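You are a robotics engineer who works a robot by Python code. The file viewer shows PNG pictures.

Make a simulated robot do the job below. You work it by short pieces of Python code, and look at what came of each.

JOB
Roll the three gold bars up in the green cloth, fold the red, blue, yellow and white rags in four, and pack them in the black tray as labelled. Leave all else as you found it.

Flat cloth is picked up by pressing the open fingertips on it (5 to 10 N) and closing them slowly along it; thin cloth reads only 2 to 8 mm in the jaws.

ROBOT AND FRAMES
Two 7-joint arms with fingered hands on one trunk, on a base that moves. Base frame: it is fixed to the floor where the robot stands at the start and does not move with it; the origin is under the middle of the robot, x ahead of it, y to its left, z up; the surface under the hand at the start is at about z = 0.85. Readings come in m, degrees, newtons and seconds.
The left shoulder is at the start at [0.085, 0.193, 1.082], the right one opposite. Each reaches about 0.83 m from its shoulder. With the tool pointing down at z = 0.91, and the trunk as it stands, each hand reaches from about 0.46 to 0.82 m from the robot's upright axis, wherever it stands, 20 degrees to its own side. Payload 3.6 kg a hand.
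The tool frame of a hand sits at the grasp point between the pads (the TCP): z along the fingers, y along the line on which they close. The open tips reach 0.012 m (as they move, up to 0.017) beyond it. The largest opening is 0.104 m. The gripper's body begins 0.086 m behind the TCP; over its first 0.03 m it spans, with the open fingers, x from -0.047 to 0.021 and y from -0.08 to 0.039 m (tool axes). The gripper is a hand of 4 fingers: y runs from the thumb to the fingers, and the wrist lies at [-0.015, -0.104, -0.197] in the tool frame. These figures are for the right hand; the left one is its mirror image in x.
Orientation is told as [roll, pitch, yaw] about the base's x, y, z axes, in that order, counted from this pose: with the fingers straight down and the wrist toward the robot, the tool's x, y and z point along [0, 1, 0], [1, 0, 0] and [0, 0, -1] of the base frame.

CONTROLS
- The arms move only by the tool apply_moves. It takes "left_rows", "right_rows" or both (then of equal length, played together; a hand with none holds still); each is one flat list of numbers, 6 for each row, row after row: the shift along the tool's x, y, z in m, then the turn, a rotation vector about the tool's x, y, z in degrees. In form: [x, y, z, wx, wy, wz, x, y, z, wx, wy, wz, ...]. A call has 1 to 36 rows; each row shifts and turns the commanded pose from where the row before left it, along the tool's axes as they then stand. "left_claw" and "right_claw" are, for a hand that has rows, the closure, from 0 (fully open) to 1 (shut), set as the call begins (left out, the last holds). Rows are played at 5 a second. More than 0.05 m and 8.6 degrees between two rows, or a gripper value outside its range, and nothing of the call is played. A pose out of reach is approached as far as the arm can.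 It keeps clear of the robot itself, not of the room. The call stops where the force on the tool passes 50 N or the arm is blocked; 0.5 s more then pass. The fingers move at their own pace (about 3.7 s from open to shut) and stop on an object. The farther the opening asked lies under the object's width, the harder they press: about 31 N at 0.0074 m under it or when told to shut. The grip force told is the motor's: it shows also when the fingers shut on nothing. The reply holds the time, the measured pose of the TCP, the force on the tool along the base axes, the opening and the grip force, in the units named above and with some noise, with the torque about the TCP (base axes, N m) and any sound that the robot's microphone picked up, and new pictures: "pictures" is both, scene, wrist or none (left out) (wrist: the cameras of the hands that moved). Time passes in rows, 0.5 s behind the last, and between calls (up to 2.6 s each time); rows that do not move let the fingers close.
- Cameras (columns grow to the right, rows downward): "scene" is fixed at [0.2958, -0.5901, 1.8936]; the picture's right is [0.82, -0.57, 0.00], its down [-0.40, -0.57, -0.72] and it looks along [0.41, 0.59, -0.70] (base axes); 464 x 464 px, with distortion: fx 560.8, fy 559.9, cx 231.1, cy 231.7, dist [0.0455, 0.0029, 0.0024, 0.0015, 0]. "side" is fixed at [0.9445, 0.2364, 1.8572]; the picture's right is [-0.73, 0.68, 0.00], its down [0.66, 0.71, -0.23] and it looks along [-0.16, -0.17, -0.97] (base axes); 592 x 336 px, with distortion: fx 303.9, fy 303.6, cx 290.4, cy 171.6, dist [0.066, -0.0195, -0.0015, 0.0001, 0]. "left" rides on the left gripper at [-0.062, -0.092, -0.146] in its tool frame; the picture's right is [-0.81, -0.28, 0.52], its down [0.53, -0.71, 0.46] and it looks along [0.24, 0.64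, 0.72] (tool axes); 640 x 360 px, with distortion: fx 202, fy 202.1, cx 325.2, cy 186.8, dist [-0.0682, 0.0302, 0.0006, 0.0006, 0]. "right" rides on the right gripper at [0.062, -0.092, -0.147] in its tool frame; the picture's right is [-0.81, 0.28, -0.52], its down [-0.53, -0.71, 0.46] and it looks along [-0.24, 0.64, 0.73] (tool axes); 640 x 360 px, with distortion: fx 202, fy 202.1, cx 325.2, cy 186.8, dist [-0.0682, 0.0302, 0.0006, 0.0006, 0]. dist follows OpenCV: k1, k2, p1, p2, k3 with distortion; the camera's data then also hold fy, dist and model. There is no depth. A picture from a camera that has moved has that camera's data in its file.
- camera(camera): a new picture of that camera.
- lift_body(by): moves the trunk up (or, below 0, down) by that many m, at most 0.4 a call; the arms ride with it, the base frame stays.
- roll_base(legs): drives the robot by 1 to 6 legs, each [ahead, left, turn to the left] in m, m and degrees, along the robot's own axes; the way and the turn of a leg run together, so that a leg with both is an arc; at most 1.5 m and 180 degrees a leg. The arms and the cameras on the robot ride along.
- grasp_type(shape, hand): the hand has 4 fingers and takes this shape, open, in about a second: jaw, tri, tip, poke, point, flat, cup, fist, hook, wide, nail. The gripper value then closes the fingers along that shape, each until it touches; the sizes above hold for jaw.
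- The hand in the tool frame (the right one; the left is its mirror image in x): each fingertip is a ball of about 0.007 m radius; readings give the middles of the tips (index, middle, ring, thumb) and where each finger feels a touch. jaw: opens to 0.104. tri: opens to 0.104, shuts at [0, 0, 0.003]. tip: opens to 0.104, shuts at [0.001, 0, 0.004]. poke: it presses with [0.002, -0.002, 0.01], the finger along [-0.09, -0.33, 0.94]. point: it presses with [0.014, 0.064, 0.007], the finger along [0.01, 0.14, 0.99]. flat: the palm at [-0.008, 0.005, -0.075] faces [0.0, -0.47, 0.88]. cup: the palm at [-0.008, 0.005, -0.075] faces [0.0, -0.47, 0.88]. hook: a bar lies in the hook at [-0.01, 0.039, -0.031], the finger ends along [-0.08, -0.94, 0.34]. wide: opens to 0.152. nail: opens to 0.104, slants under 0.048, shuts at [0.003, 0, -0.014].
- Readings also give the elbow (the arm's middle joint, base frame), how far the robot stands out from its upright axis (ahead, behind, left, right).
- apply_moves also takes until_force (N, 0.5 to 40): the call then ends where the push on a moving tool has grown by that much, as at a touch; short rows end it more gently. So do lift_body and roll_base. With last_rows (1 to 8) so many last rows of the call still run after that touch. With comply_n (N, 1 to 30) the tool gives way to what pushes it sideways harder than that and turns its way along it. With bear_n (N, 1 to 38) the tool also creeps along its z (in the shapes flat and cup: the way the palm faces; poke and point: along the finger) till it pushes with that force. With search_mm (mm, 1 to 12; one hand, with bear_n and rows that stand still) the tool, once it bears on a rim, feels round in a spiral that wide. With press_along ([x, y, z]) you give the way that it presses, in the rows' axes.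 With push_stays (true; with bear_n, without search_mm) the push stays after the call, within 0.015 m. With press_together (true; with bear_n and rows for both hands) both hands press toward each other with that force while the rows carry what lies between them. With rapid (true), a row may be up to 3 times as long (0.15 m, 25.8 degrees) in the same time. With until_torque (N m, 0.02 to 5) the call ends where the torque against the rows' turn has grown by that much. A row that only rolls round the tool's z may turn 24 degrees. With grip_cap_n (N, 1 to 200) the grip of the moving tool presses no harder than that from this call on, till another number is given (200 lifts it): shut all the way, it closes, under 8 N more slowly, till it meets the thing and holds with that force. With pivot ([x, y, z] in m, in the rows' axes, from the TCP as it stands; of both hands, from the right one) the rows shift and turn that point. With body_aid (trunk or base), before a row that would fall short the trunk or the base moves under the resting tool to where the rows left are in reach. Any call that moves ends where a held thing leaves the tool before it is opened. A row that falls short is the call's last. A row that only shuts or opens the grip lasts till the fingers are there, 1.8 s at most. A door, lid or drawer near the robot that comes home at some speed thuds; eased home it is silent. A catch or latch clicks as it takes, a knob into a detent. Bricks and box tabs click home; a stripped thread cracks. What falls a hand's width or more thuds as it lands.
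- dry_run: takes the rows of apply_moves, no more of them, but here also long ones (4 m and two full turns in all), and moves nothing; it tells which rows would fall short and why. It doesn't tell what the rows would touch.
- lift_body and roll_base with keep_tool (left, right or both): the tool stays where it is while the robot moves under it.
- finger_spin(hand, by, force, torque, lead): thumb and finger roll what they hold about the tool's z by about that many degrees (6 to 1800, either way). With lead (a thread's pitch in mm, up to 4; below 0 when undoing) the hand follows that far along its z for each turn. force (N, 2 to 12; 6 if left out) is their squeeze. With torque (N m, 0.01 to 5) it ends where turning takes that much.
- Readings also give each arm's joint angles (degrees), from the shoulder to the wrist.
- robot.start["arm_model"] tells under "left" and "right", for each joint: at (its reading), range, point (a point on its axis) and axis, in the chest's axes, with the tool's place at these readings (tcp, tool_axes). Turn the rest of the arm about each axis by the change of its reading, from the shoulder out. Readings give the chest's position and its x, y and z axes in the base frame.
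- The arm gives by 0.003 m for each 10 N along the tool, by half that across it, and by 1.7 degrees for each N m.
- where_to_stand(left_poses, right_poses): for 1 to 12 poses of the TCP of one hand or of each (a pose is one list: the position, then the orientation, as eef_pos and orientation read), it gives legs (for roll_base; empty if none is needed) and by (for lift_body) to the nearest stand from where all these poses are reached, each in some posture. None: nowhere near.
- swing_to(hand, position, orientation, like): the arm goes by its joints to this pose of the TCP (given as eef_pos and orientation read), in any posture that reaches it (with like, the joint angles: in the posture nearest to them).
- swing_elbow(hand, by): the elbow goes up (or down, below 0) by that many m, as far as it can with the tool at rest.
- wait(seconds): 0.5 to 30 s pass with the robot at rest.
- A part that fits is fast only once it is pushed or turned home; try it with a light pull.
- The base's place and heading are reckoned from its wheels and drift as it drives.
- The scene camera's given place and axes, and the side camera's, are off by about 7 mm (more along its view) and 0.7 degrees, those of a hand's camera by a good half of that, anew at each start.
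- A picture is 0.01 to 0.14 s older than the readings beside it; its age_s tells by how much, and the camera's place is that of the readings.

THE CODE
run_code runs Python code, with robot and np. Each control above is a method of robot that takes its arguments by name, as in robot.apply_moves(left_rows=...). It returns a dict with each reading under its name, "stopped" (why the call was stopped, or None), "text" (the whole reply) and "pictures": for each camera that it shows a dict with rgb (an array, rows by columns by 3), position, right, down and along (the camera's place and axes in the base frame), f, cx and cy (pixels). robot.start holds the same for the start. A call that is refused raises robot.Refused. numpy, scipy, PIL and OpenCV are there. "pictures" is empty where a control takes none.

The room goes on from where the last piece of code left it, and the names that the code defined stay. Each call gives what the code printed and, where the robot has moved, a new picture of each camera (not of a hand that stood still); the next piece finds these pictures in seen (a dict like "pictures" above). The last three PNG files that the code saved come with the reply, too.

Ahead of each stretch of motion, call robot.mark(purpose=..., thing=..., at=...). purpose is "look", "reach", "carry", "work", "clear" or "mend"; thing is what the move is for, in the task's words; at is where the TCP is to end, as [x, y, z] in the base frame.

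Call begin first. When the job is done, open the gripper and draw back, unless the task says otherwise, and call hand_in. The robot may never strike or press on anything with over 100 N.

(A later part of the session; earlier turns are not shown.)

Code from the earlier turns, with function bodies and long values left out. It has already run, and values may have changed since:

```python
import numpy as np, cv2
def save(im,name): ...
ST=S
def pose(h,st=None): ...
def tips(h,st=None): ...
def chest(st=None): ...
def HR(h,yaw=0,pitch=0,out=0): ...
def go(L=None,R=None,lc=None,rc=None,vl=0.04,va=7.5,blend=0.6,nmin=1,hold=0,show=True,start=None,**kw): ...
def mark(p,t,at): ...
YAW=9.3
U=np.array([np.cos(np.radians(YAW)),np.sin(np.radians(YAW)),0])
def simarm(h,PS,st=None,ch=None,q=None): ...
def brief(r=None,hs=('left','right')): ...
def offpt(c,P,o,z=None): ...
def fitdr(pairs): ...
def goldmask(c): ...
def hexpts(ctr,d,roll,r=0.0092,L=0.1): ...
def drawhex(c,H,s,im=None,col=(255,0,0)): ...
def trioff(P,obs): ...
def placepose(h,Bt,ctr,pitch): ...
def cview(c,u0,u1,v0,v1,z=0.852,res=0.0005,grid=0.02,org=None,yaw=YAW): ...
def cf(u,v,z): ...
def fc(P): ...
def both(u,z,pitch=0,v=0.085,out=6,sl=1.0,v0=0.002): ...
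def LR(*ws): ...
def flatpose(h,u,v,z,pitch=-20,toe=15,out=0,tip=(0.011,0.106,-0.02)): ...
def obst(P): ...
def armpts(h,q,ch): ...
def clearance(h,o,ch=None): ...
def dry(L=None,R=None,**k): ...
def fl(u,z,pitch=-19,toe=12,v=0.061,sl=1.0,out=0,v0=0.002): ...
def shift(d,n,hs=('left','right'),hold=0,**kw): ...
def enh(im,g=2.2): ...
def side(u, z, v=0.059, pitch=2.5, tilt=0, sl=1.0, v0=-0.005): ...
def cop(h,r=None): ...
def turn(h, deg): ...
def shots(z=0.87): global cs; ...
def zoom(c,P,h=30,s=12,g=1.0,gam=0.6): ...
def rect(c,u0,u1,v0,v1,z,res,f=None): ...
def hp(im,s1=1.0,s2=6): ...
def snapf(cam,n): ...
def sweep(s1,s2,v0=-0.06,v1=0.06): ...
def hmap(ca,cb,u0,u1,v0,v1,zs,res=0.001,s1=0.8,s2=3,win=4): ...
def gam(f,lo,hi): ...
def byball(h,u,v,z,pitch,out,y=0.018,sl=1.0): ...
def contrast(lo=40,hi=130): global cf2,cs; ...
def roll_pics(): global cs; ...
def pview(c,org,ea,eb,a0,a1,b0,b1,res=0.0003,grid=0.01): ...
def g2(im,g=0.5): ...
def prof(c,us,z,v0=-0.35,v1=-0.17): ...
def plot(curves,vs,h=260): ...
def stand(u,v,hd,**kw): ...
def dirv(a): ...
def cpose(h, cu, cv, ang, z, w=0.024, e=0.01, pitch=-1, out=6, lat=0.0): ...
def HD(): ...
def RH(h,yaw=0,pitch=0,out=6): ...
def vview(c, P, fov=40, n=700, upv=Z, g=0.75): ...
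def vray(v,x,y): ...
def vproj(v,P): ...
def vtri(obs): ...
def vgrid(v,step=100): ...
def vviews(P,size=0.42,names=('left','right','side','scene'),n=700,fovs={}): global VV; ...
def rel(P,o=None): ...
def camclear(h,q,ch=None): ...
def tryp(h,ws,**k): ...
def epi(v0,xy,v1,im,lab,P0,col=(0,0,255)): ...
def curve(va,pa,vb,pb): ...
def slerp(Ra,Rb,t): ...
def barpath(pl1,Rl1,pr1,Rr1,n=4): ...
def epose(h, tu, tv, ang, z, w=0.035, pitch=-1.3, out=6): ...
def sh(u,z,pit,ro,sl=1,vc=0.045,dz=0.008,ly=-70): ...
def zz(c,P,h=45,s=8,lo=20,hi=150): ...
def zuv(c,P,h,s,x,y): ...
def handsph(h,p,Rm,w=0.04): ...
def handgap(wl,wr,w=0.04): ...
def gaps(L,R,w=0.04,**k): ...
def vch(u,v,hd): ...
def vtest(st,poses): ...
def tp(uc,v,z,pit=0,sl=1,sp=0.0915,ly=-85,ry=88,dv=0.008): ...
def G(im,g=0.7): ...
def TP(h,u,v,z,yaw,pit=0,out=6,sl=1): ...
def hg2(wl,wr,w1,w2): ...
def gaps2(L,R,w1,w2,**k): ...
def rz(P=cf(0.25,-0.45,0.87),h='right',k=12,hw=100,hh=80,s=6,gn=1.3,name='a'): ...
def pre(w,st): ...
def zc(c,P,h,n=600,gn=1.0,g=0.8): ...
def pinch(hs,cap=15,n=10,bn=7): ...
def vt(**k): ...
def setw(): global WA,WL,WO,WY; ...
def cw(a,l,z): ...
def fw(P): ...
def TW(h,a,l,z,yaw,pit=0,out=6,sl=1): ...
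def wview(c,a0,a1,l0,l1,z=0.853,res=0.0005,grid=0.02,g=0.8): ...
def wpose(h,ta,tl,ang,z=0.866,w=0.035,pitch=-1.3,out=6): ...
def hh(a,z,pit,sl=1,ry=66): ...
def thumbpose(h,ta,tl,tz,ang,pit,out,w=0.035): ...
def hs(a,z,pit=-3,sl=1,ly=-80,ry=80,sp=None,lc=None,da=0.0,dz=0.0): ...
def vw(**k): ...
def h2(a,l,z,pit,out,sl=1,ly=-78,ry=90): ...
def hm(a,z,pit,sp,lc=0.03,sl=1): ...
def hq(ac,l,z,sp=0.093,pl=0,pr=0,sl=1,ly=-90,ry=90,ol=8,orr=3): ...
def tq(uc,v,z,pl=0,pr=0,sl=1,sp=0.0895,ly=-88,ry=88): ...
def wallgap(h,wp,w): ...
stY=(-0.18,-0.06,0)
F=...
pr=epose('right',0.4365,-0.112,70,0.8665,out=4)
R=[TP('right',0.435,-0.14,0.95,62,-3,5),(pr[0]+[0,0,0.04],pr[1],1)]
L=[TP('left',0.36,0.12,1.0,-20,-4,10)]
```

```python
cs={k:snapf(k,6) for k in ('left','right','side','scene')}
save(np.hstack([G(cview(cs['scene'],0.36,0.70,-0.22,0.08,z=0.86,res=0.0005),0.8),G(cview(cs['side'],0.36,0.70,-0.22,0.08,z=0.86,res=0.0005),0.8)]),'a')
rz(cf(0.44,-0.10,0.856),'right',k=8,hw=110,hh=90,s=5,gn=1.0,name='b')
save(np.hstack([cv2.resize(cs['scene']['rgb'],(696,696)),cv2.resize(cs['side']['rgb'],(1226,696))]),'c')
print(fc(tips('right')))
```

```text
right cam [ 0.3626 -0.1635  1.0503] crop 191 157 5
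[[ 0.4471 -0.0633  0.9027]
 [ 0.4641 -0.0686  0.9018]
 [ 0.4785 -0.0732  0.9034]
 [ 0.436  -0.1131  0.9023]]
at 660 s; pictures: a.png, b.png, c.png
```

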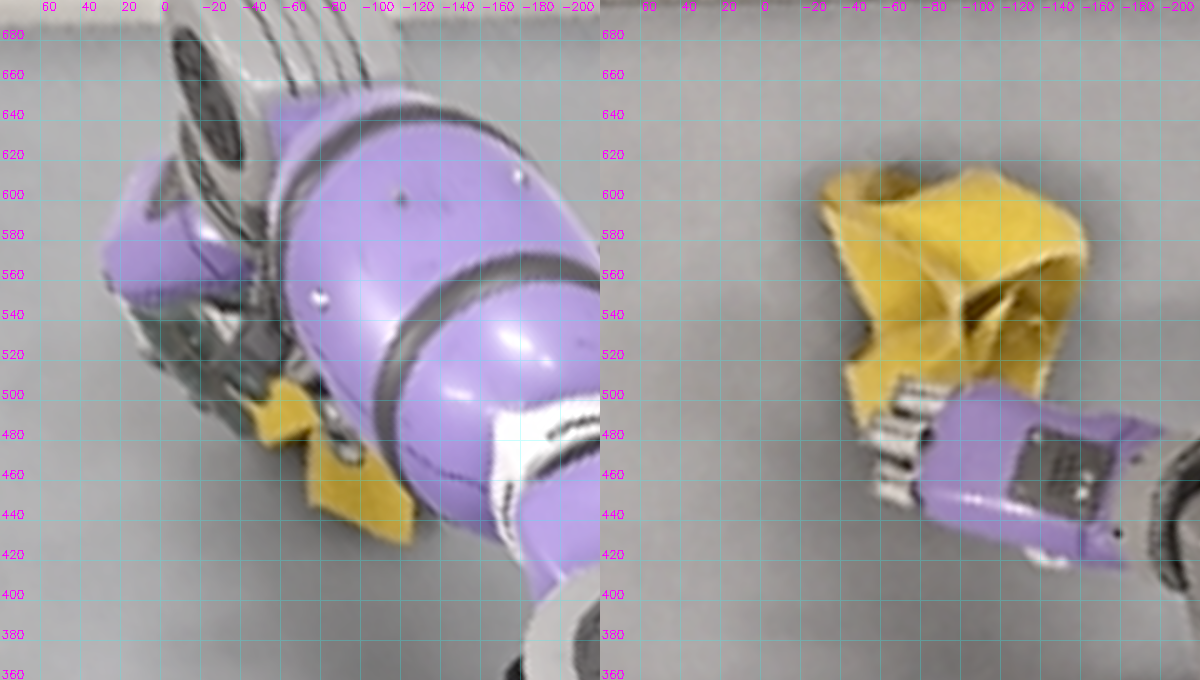

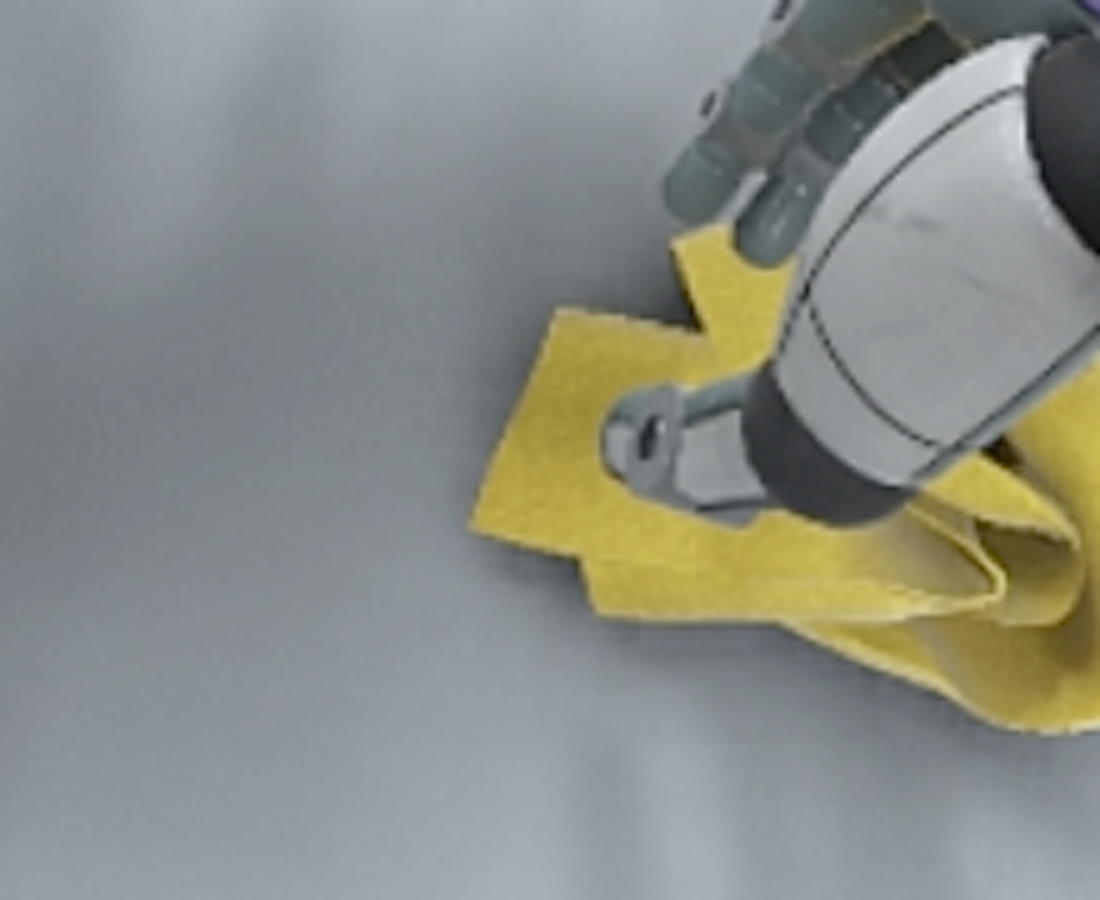

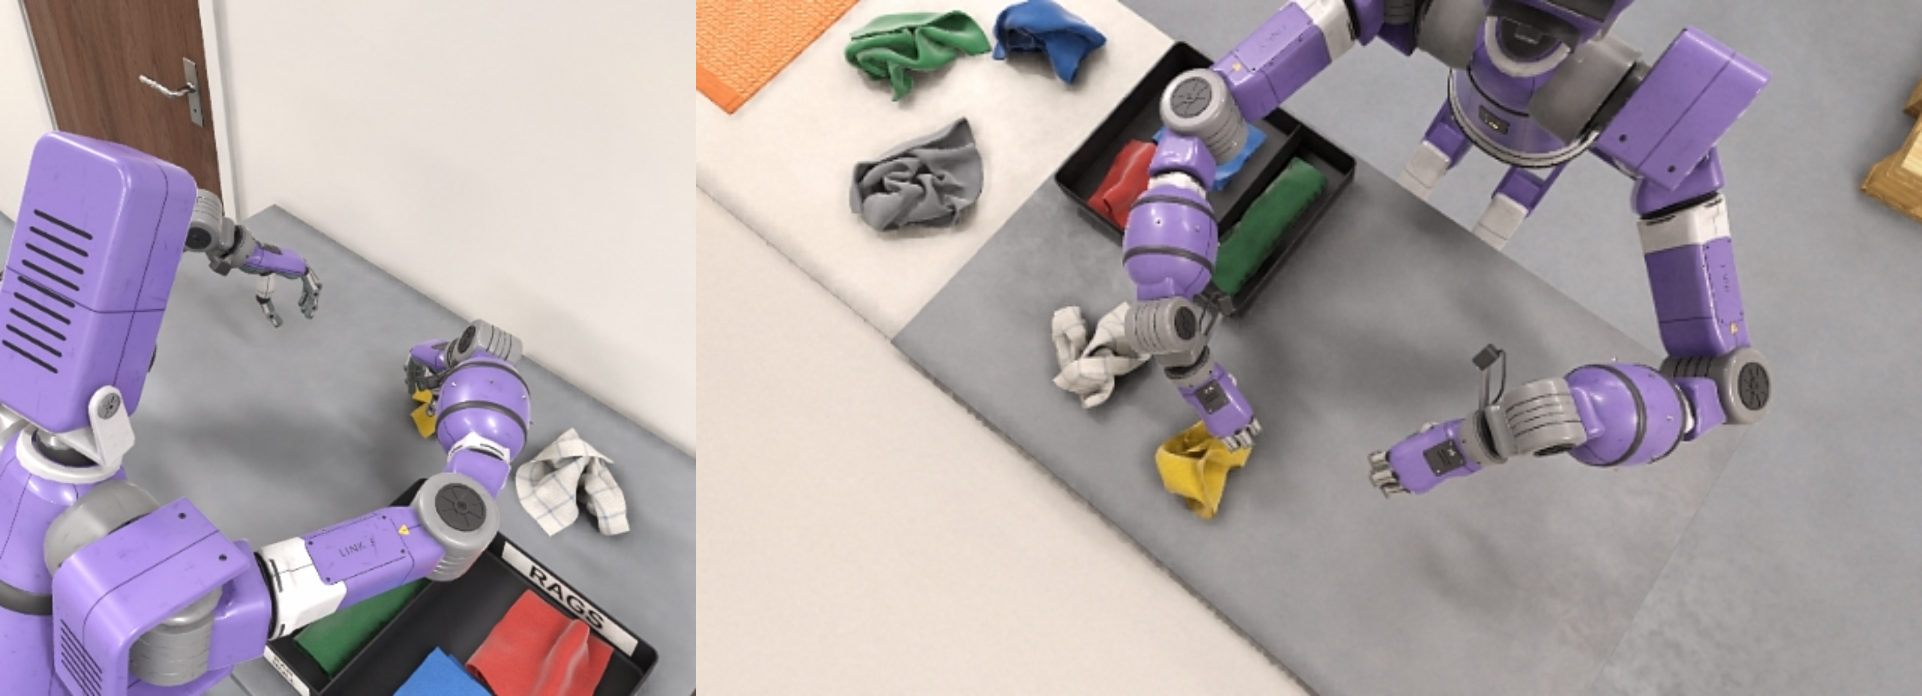

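```python
pr=epose('right',0.4345,-0.1135,70,0.8665,out=4)
mark('reach','yellow rag corner',pr[0])
go(R=[(pr[0],pr[1],1)],vl=0.02)
pinch(('right',))
print(fc(tips('right')))
rz(cf(0.44,-0.10,0.856),'right',k=6,hw=110,hh=90,s=5,gn=1.0,name='b')
```

```text
t 661.2 stopped: None
  right [0.8973 0.079  0.867 ] [ 3.9 -1.3 79.4] F [-0.6, 0.0, 0.3] w 0.0366 g 0.1 elb [0.678, -0.213, 1.076]
t 665.4 stopped: None
  right [0.8961 0.0813 0.8608] [ 3.7 -1.7 79.5] F [-0.6, 1.9, 7.2] w 0.0101 g 14.8 elb [0.677, -0.212, 1.072]
     left_mean force : [0.66, 0.24, -0.28]
     right_mean force : [-0.26, 1.63, 7.07]
     right_touch : [None, [-0.0168, 0.0083, 0.0097], None, None]
[[ 0.4402 -0.0757  0.8576]
 [ 0.4562 -0.0809  0.858 ]
 [ 0.4702 -0.0905  0.8595]
 [ 0.4387 -0.092   0.8611]]
right cam [ 0.3592 -0.1642  1.004 ] crop 213 143 5
at 665 s; pictures: scene, right, side, b.png
```

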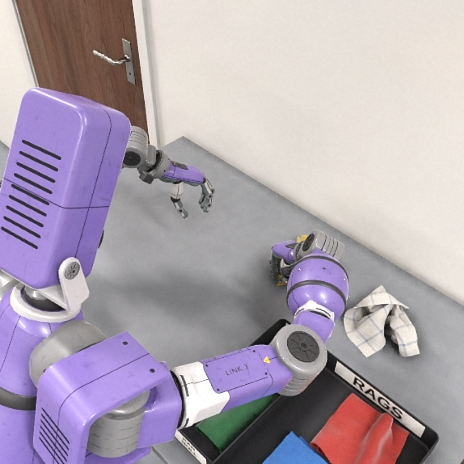

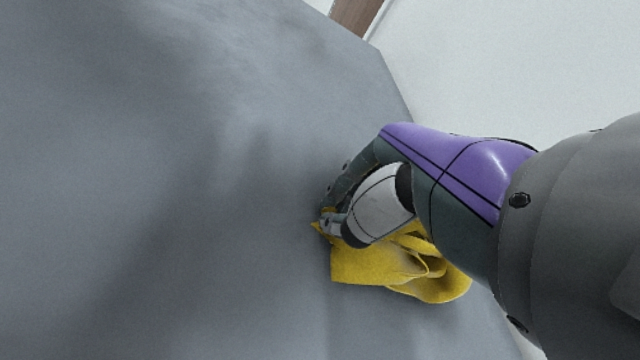

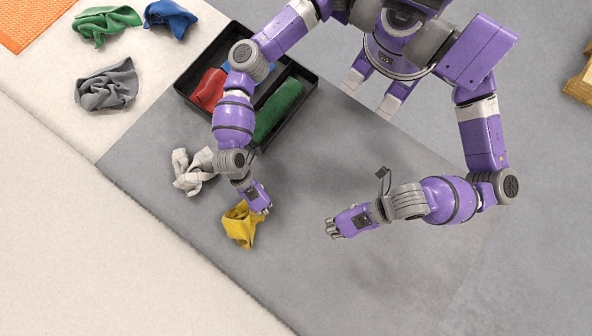

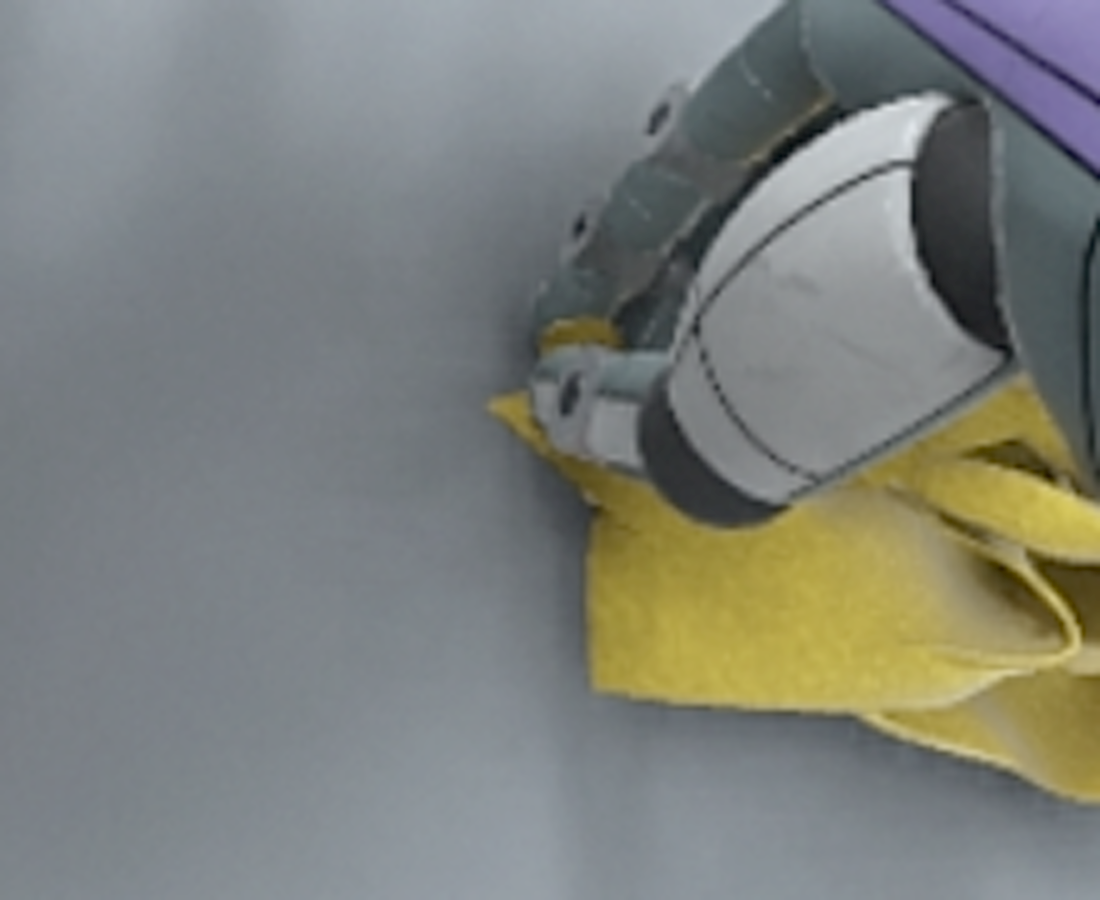

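```python
print(ST['robot x, y, heading'], chest()[0] if isinstance(chest(),tuple) else chest())
print([k for k in ST.keys()])
```

```text
[0.2743, 0.007, 9.2] [0.3291 0.0135 1.1685]
['stopped', 'text', 'time_s', 'left_eef_pos', 'left_orientation', 'left_ft_force', 'left_mean force', 'left_wrist_torque', 'left_gripper_width', 'left_grasp_force', 'left_shape', 'left_fingertips', 'left_joint angles', 'left_elbow', 'right_eef_pos', 'right_orientation', 'right_ft_force', 'right_mean force', 'right_wrist_torque', 'right_gripper_width', 'right_grasp_force', 'right_shape', 'right_fingertips', 'right_touch', 'right_joint angles', 'right_elbow', "right joints allow a turn about the tool's z of", 'trunk travel left (down, up)', 'robot x, y, heading', 'stands out', 'chest position', 'chest axes', 'pictures']
at 665 s; pictures: none, as the robot has not moved
```

```python
stB=(-0.185,0.0,13)
def SW(st,h,a,l,z,yaw,pit=0,out=6,sl=1):
    o=cf(st[0],st[1],0); hd=YAW+st[2]; A=np.array([np.cos(np.radians(hd)),np.sin(np.radians(hd)),0]); L_=np.array([-A[1],A[0],0])
    return (o+a*A+l*L_+[0,0,z],HR(h,hd+yaw,pit,out),sl)
print(ST['trunk travel left (down, up)'])
for a in (0.48,0.52,0.56):
  for z in (1.34,1.37):
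    for yaw,pit,out in ((70,0,4),(60,0,25),(50,-20,30),(45,-40,30),(70,-30,10)):
        w=SW(stB,'right',a,0.0,z,yaw,pit,out)
        print(a,z,yaw,pit,out,vtest(stB,{'right':[w]})['right'])
for a in (0.48,0.52,0.56):
    for z in (0.97,1.0):
        print(a,z,vtest(stB,{'left':[SW(stB,'left',a,0.0,z,42,0,84)]})['left'], vtest(stB,{'left':[SW(stB,'left',a,0.0,z,-42,0,84)]})['left'])
```

```text
[-0.393, 0.144]
0.48 1.34 70 0 4 ('err 0.000/0', 'cam', np.float64(0.036), (np.float64(0.306), 'upper', 'tray', 0), array([150.,  16., -63.,  57., 114., -99.,  -9.]))
0.48 1.34 60 0 25 ('err 0.000/0', 'cam', np.float64(0.051), (np.float64(0.295), 'upper', 'tray', 0), array([146.,  17., -62.,  52., 122., -99.,   6.]))
0.48 1.34 50 -20 30 ('err 0.000/0', 'cam', np.float64(0.077), (np.float64(0.255), 'upper', 'tray', 0), array([136.,  33., -56.,  81., 119., -73.,  17.]))
0.48 1.34 45 -40 30 ('err 0.000/0', 'cam', np.float64(0.089), (np.float64(0.225), 'upper', 'tray', 0), array([126.,  44., -52., 101., 111., -48.,  19.]))
0.48 1.34 70 -30 10 ('err 0.000/0', 'cam', np.float64(0.059), (np.float64(0.249), 'upper', 'tray', 0), array([133.,  33., -52.,  83., 119., -71.,  -5.]))
0.48 1.37 70 0 4 ('err 0.000/0', 'cam', np.float64(0.028), (np.float64(0.321), 'upper', 'tray', 0), array([ 155.,   11.,  -63.,   46.,  114., -103.,  -13.]))
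0.48 1.37 60 0 25 ('err 0.000/0', 'cam', np.float64(0.044), (np.float64(0.3), 'wrist', 'wall', 0), array([ 151.,   11.,  -62.,   39.,  122., -104.,    2.]))
0.48 1.37 50 -20 30 ('err 0.000/0', 'cam', np.float64(0.075), (np.float64(0.269), 'upper', 'tray', 0), array([139.,  30., -56.,  75., 120., -76.,  17.]))
0.48 1.37 45 -40 30 ('err 0.000/0', 'cam', np.float64(0.088), (np.float64(0.236), 'upper', 'tray', 0), array([130.,  41., -52.,  96., 112., -52.,  19.]))
0.48 1.37 70 -30 10 ('err 0.000/0', 'cam', np.float64(0.056), (np.float64(0.262), 'upper', 'tray', 0), array([137.,  30., -52.,  77., 120., -74.,  -6.]))
0.52 1.34 70 0 4 ('err 0.000/0', 'cam', np.float64(0.021), (np.float64(0.308), 'wrist', 'wall', 0), array([ 151.,    9.,  -65.,   40.,  112., -101.,  -20.]))
0.52 1.34 60 0 25 ('err 0.000/0', 'cam', np.float64(0.033), (np.float64(0.261), 'wrist', 'wall', 0), array([ 150.,    6.,  -64.,   27.,  119., -104.,   -8.]))
0.52 1.34 50 -20 30 ('err 0.000/0', 'cam', np.float64(0.07), (np.float64(0.259), 'upper', 'tray', 0), array([136.,  28., -57.,  70., 119., -75.,  10.]))
0.52 1.34 45 -40 30 ('err 0.000/0', 'cam', np.float64(0.083), (np.float64(0.224), 'upper', 'tray', 0), array([125.,  39., -53.,  91., 113., -51.,  11.]))
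0.52 1.34 70 -30 10 ('err 0.000/0', 'cam', np.float64(0.05), (np.float64(0.252), 'upper', 'tray', 0), array([134.,  28., -53.,  72., 119., -73., -13.]))
0.52 1.37 70 0 4 ('err 0.001/0', 'cam', np.float64(0.001), (np.float64(0.308), 'wrist', 'wall', 0), array([ 160.,   -3.,  -66.,   11.,  111., -108.,  -33.]))
0.52 1.37 60 0 25 ('err 0.011/1', 'cam', np.float64(0.031), (np.float64(0.273), 'wrist', 'wall', 0), array([ 153.,    4.,  -61.,   21.,  117., -107.,   -9.]))
0.52 1.37 50 -20 30 ('err 0.000/0', 'cam', np.float64(0.067), (np.float64(0.273), 'upper', 'tray', 0), array([140.,  25., -56.,  62., 120., -79.,   9.]))
0.52 1.37 45 -40 30 ('err 0.000/0', 'cam', np.float64(0.082), (np.float64(0.237), 'upper', 'tray', 0), array([129.,  37., -52.,  86., 114., -54.,  11.]))
0.52 1.37 70 -30 10 ('err 0.000/0', 'cam', np.float64(0.047), (np.float64(0.266), 'upper', 'tray', 0), array([138.,  25., -53.,  65., 120., -77., -13.]))
0.56 1.34 70 0 4 ('err 0.010/1', 'cam', np.float64(0.005), (np.float64(0.279), 'wrist', 'wall', 0), array([ 153.,    0.,  -65.,   19.,  108., -103.,  -32.]))
0.56 1.34 60 0 25 ('err 0.019/4', 'cam', np.float64(0.02), (np.float64(0.245), 'wrist', 'wall', 0), array([ 152.,   -0.,  -68.,   10.,  119., -105.,  -18.]))
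0.56 1.34 50 -20 30 ('err 0.000/0', 'cam', np.float64(0.06), (np.float64(0.255), 'wrist', 'wall', 0), array([137.,  22., -57.,  55., 119., -79.,   1.]))
0.56 1.34 45 -40 30 ('err 0.000/0', 'cam', np.float64(0.077), (np.float64(0.226), 'upper', 'tray', 0), array([125.,  34., -53.,  80., 115., -53.,   3.]))
0.56 1.34 70 -30 10 ('err 0.000/0', 'cam', np.float64(0.04), (np.float64(0.259), 'upper', 'tray', 0), array([135.,  23., -54.,  58., 120., -77., -21.]))
0.56 1.37 70 0 4 ('err 0.024/2', 'cam', np.float64(0.006), (np.float64(0.294), 'wrist', 'wall', 0), array([ 156.,    1.,  -64.,   19.,  108., -104.,  -31.]))
0.56 1.37 60 0 25 ('err 0.031/5', 'cam', np.float64(0.022), (np.float64(0.258), 'wrist', 'wall', 0), array([ 154.,    0.,  -66.,   10.,  119., -106.,  -16.]))
0.56 1.37 50 -20 30 ('err 0.000/0', 'cam', np.float64(0.055), (np.float64(0.255), 'wrist', 'wall', 0), array([142.,  18., -57.,  45., 119., -82.,  -1.]))
0.56 1.37 45 -40 30 ('err 0.000/0', 'cam', np.float64(0.075), (np.float64(0.239), 'upper', 'tray', 0), array([130.,  32., -52.,  75., 116., -56.,   3.]))
0.56 1.37 70 -30 10 ('err 0.000/0', 'cam', np.float64(0.035), (np.float64(0.259), 'wrist', 'wall', 0), array([140.,  19., -54.,  49., 120., -80., -22.]))
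0.48 0.97 ('err 0.000/0', 'cam', np.float64(0.117), (np.float64(-0.01), 'bulb', 'table', 0), array([ 19.,   5., -29., 133., -29., -41., 111.])) ('err 0.000/0', 'cam', np.float64(0.071), (np.float64(0.034), 'bulb', 'table', 0), array([ 66.,  27., -33.,  80., 121., -72.,   9.]))
0.48 1.0 ('err 0.000/0', 'cam', np.float64(0.119), (np.float64(0.001), 'fore', 'table', 0), array([ 25.,   8., -33., 137., -29., -50., 113.])) ('err 0.000/0', 'cam', np.float64(0.075), (np.float64(0.047), 'elbow', 'table', 0), array([ 68.,  27., -32.,  83., 121., -72.,  14.]))
0.52 0.97 ('err 0.000/0', 'cam', np.float64(0.117), (np.float64(-0.021), 'fore', 'table', 0), array([ 26.,   4., -27., 127., -24., -41., 109.])) ('err 0.000/0', 'cam', np.float64(0.064), (np.float64(0.041), 'bulb', 'table', 0), array([ 73.,  22., -34.,  66., 121., -77.,   5.]))
0.52 1.0 ('err 0.000/0', 'cam', np.float64(0.119), (np.float64(-0.021), 'fore', 'table', 0), array([ 31.,   6., -30., 130., -24., -49., 111.])) ('err 0.000/0', 'cam', np.float64(0.069), (np.float64(0.061), 'fore', 'table', 0), array([ 74.,  23., -33.,  70., 121., -76.,   9.]))
0.56 0.97 ('err 0.000/0', 'cam', np.float64(0.117), (np.float64(-0.034), 'fore', 'table', 0), array([ 32.,   2., -24., 120., -21., -39., 107.])) ('err 0.000/0', 'cam', np.float64(0.054), (np.float64(0.054), 'bulb', 'table', 0), array([ 82.,  16., -34.,  47., 120., -83.,  -2.]))
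0.56 1.0 ('err 0.000/0', 'cam', np.float64(0.118), (np.float64(-0.023), 'fore', 'table', 0), array([ 36.,   5., -27., 123., -20., -47., 109.])) ('err 0.000/0', 'cam', np.float64(0.06), (np.float64(0.073), 'bulb', 'table', 0), array([ 82.,  17., -33.,  52., 120., -82.,   3.]))
at 665 s; pictures: none, as the robot has not moved
```

```python
hang=SW(stB,'right',0.50,0.0,1.37,55,-20,25)
mark('carry','yellow rag',hang[0])
p,Rm=pose('right')
go(R=[(p+[0,0,0.03],Rm,0.6),(p+[0,0,0.12]+0.01*U,Rm,1)],vl=0.03)
print(fc(tips('right')))
rz(cf(0.45,-0.09,0.95),'right',k=6,hw=110,hh=90,s=5,gn=1.0,name='b')
```

```text
t 667.3 stopped: None
  right [0.9071 0.0818 0.9766] [ 3.9 -1.3 79.4] F [-0.6, 0.0, 0.2] w 0.006 g 15.1 elb [0.689, -0.207, 1.131]
[[ 0.4527 -0.0769  0.9729]
 [ 0.467  -0.0827  0.9718]
 [ 0.4807 -0.0942  0.9752]
 [ 0.4512 -0.093   0.9751]]
right cam [ 0.371  -0.1648  1.1208] crop 202 139 5
at 667 s; pictures: scene, right, side, b.png
```

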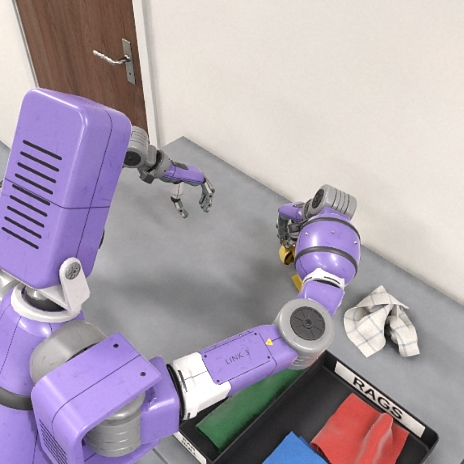

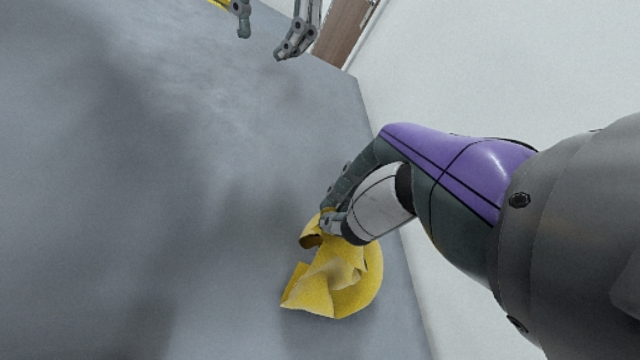

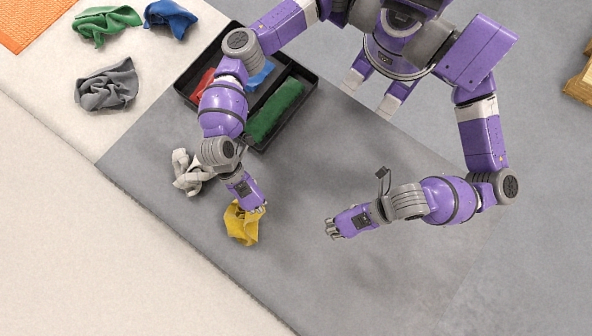

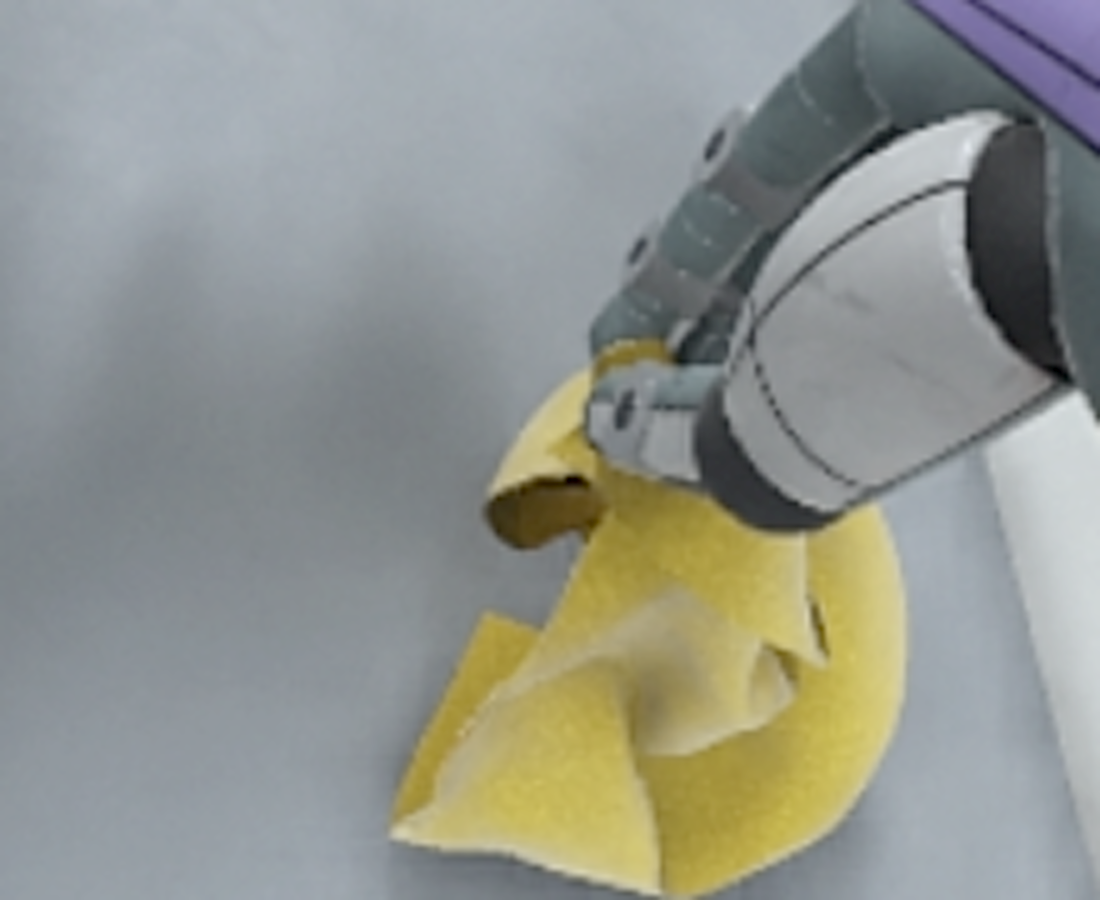

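```python
hp=pre(hang,stB); print(fc(hp[0]))
p,Rm=pose('right')
W=[(cf(0.43,-0.085,1.12),slerp(Rm,hp[1],0.4),1),(cf(0.37,-0.075,1.27),slerp(Rm,hp[1],0.8),1),hp]
if dry(R=W):
    go(R=W,vl=0.035)
    cs={k:snapf(k,4) for k in ('left','right','side','scene')}
    VV=vviews(cf(0.32,-0.06,1.17),size=0.55,n=600)
    save(np.hstack([G(vgrid(VV[k]),0.8) for k in ('left','scene','side')]),'a')
```

```text
[ 0.3167 -0.0619  1.37  ]
14 rows: every row is in reach
   right low elbow [ 0.689 -0.207  1.131] end q [141.  26. -56.  66. 120. -80.   7.] err 0.0 clear (np.float64(0.163), 'elbow', 'tray', 0)
t 670.7 stopped: None
  right [0.7693 0.0872 1.3702] [ 25.  -20.   64.2] F [-0.3, 0.0, -0.1] w 0.0057 g 14.9 elb [0.659, -0.241, 1.282]
at 672 s; pictures: scene, right, side, a.png
```

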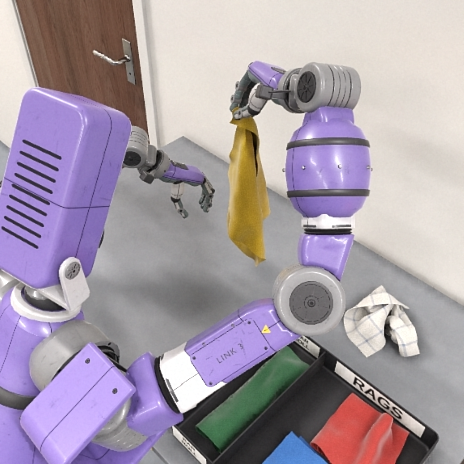

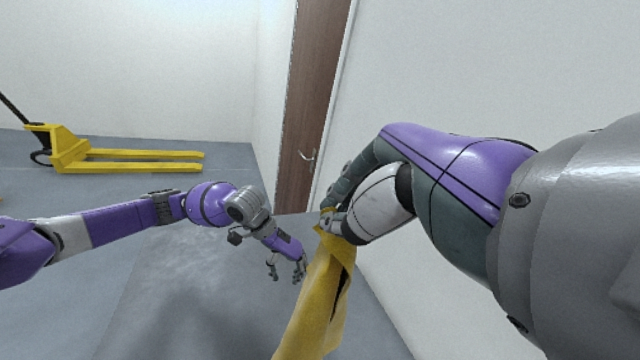

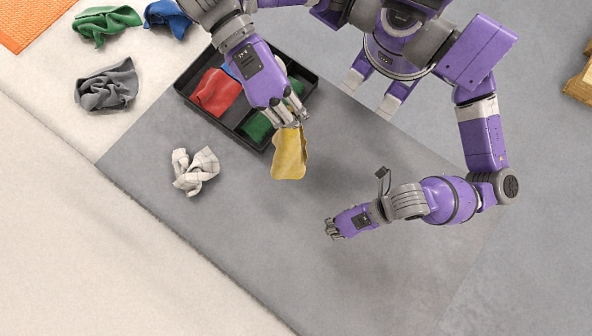

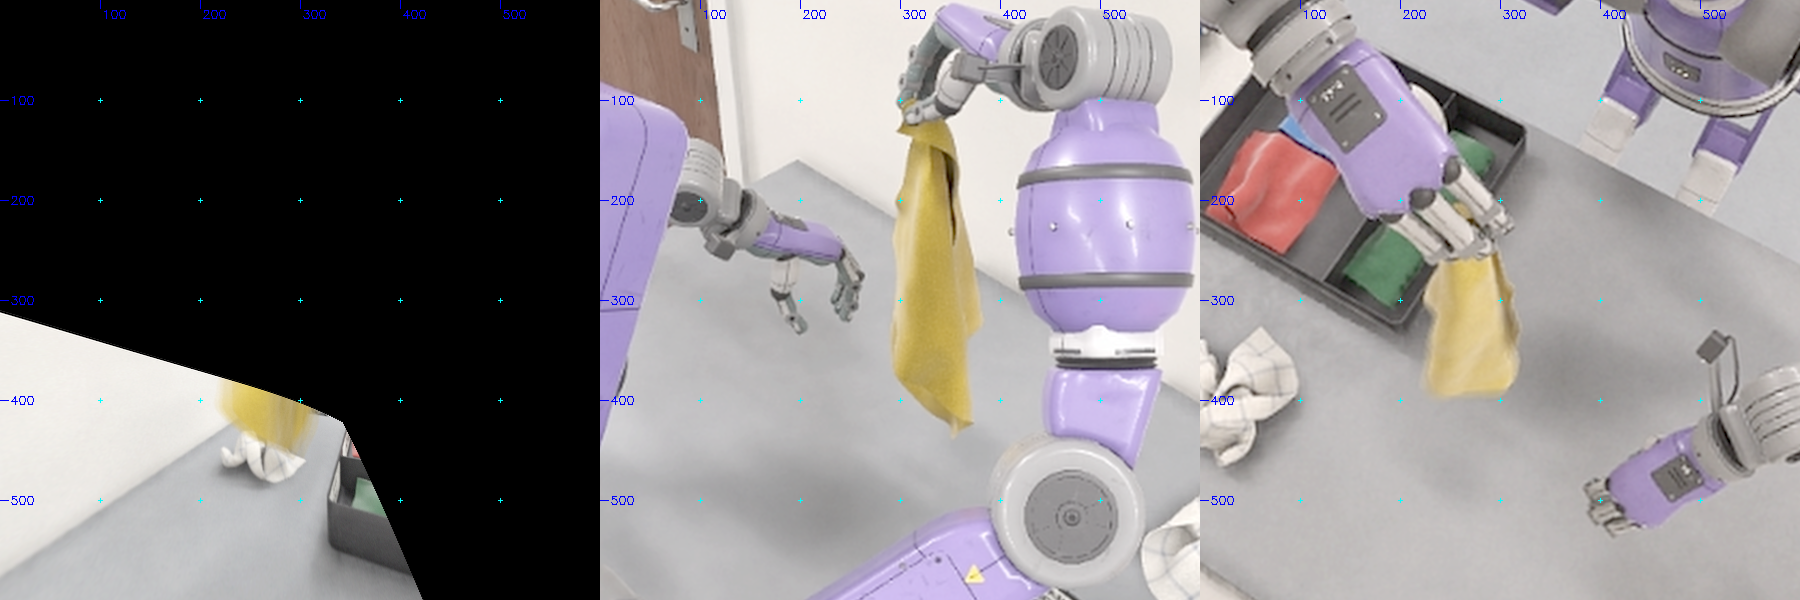

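```python
mark('carry','yellow rag',hang[0])
stand(*stB); setw()
print(fw(pose('right')[0]),fw(pose('left')[0]))
for yaw,pit,out in ((42,0,84),(30,0,84),(20,0,80),(10,0,75)):
    w=TW('left',0.51,0.0,1.03,yaw,pit,out)
    w0=(w[0]-w[1][:,2]*0.10,w[1],1)
    print(yaw,pit,out); dry(L=[w0,w])
```

```text
t 674.3 stopped: None
  left [0.6938 0.4422 1.0003] [-10.1  -4.1   2.4] F [0.4, 0.4, -0.2] w 0.0361 g 0.0 elb [0.321, 0.561, 1.064]
  right [0.7246 0.2573 1.3697] [ 25.  -20.   77.5] F [-0.6, 0.0, -0.2] w 0.0057 g 15.3 elb [0.693, -0.088, 1.281]
[0.2618, 0.0598, 22.8] [0.3141, 0.0848, 1.1687]
[0.5032 0.0027 1.3697] [0.5464 0.1851 1.0003]
42 0 84
18 rows: left hand would fall short: row 10, 11, 12, 13, 14 (row 10: joint 4 at its end (1 is at the shoulder); short by 0.007 m and 4.0 degrees; another posture of the arm reaches the last pose; with body_aid the robot looks for a place from which the rows are in reach)
   left low elbow [0.357 0.478 0.948] end q [ 66.  34. -65. 136. -27. -76. 153.] err 0.0322 clear (np.float64(0.041), 'elbow', 'table', 17)
30 0 84
17 rows: left hand would fall short: row 12, 13 (row 12: joint 4 at its end (1 is at the shoulder); short by 0.007 m and 4.0 degrees; another posture of the arm reaches the last pose; with body_aid the robot looks for a place from which the rows are in reach)
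   left low elbow [0.297 0.421 0.888] end q [ 44.  27. -36. 135.  -9. -52. 123.] err 0.012 clear (np.float64(0.009), 'fore', 'table', 16)
20 0 80
16 rows: every row is in reach
   left low elbow [0.299 0.414 0.885] end q [ 43.  24. -26. 133.  17. -49.  99.] err 0.0 clear (np.float64(0.007), 'fore', 'table', 15)
10 0 75
15 rows: every row is in reach
   left low elbow [0.31  0.465 0.921] end q [ 51.  33. -28. 129.  36. -47.  92.] err 0.0 clear (np.float64(0.025), 'elbow', 'table', 14)
at 675 s; pictures: scene, right, left, side
```

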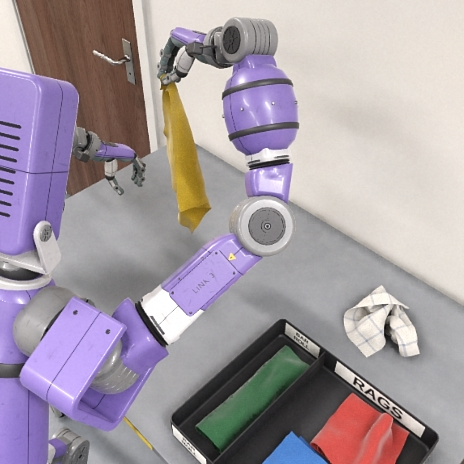

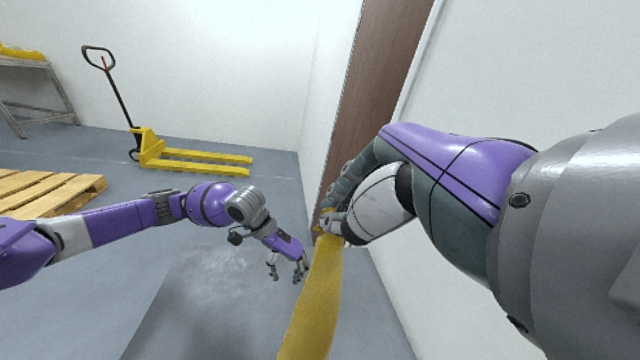

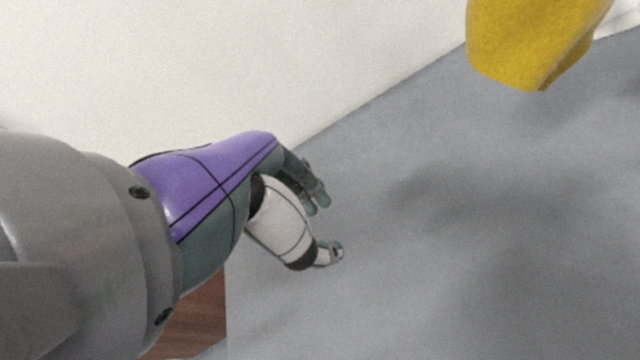

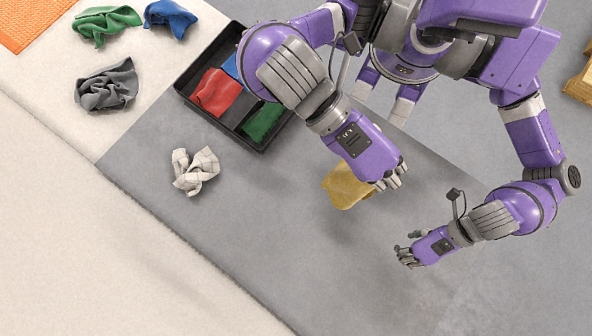

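```python
for i in range(3):
    cs={k:snapf(k,3) for k in ('left','scene')}
    print(i,robot.camera(camera='side').get('time_s'))
cs={k:snapf(k,4) for k in ('left','right','side','scene')}
VV=vviews(cw(0.52,0.0,1.17),size=0.50,n=700)
save(np.hstack([G(vgrid(VV[k]),0.8) for k in ('scene','side')]),'a')
save(np.vstack([cv2.resize(G(cs['left']['rgb'],0.8),None,fx=2,fy=2,interpolation=cv2.INTER_CUBIC),cv2.resize(G(cs['right']['rgb'],0.8),None,fx=2,fy=2,interpolation=cv2.INTER_CUBIC)]),'b')
```

```text
0 None
1 None
2 None
at 681 s; pictures: a.png, b.png
```

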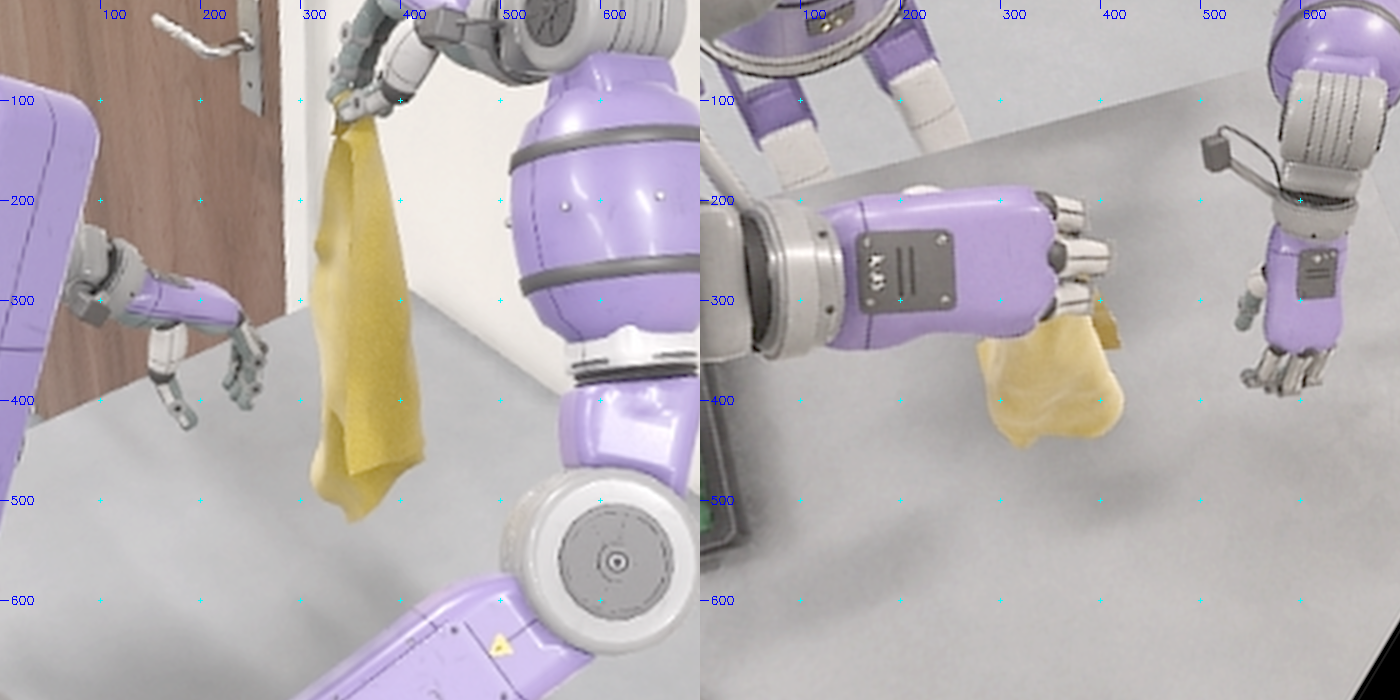

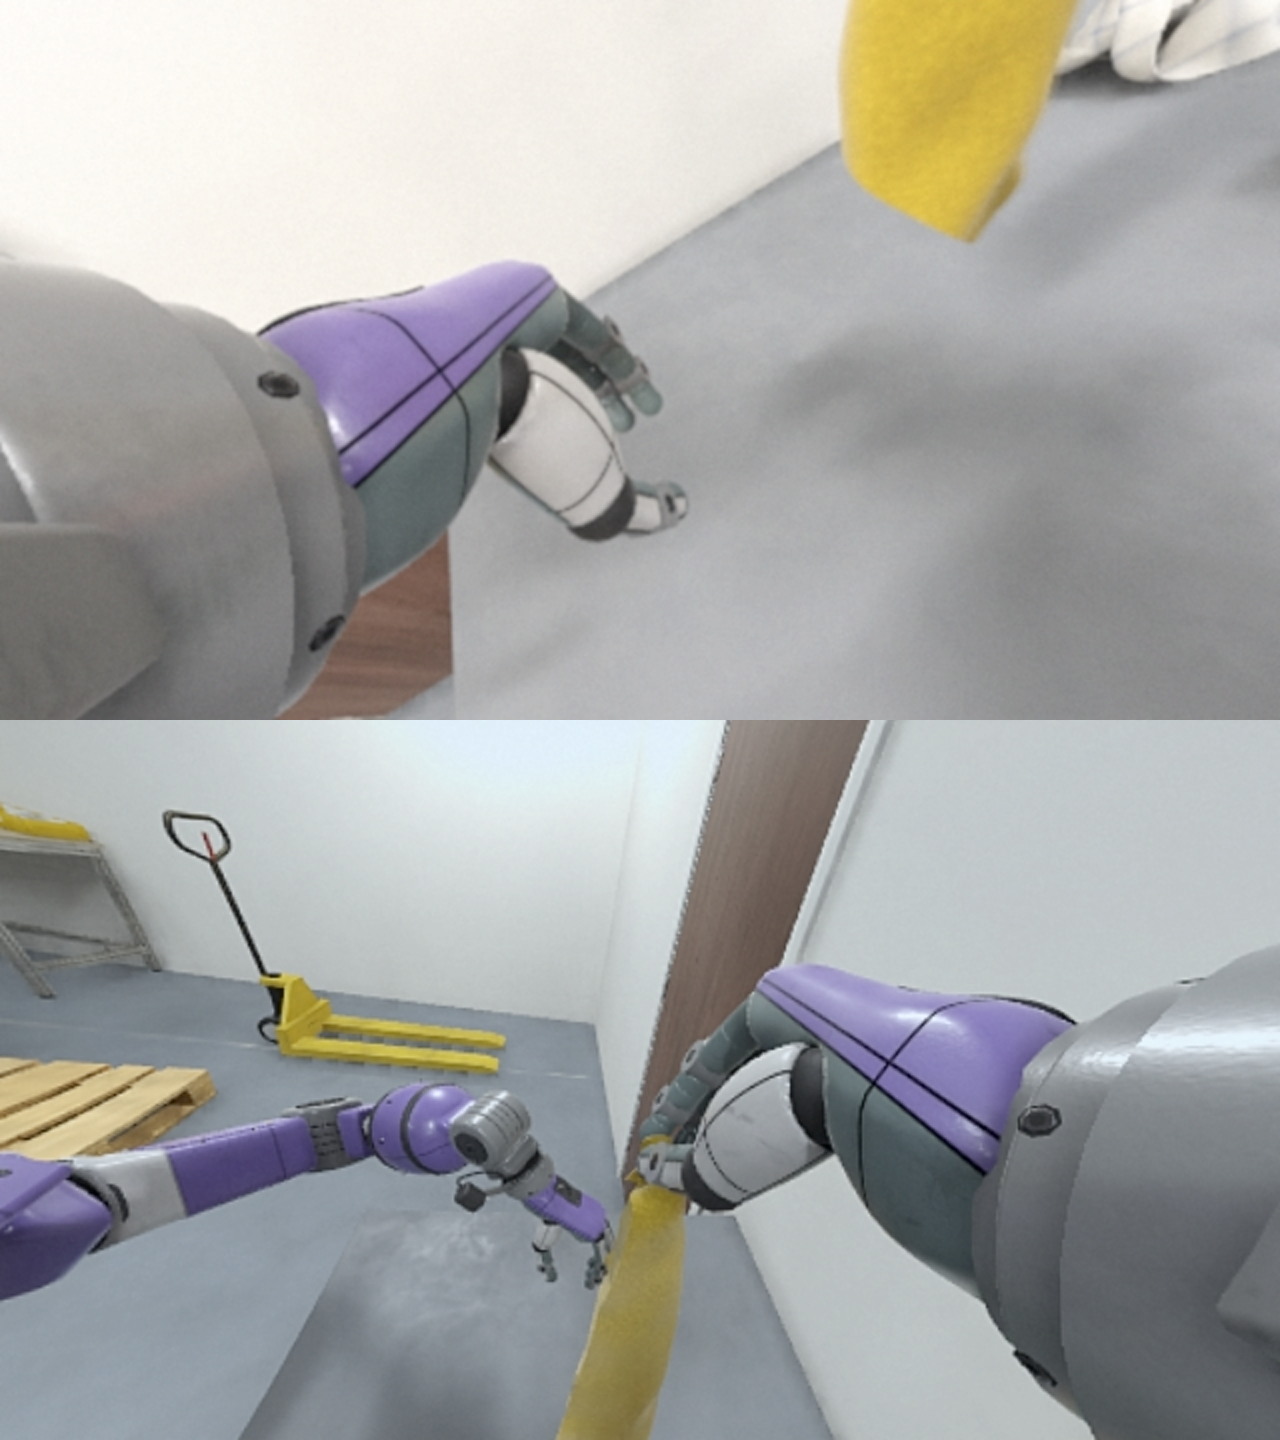

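```python
ims=[]
for i in range(5):
    c=snapf('scene',1); ims.append(zc(c,cw(0.52,0,1.15),90,n=360))
cs={k:snapf(k,3) for k in ('left','right','side','scene')}
save(np.hstack(ims),'b')
VV=vviews(cw(0.52,0.0,1.09),size=0.26,n=600)
save(np.hstack([G(vgrid(VV[k]),0.8) for k in ('left','scene','side')]),'a')
```

```text
at 681 s; pictures: b.png, a.png
```

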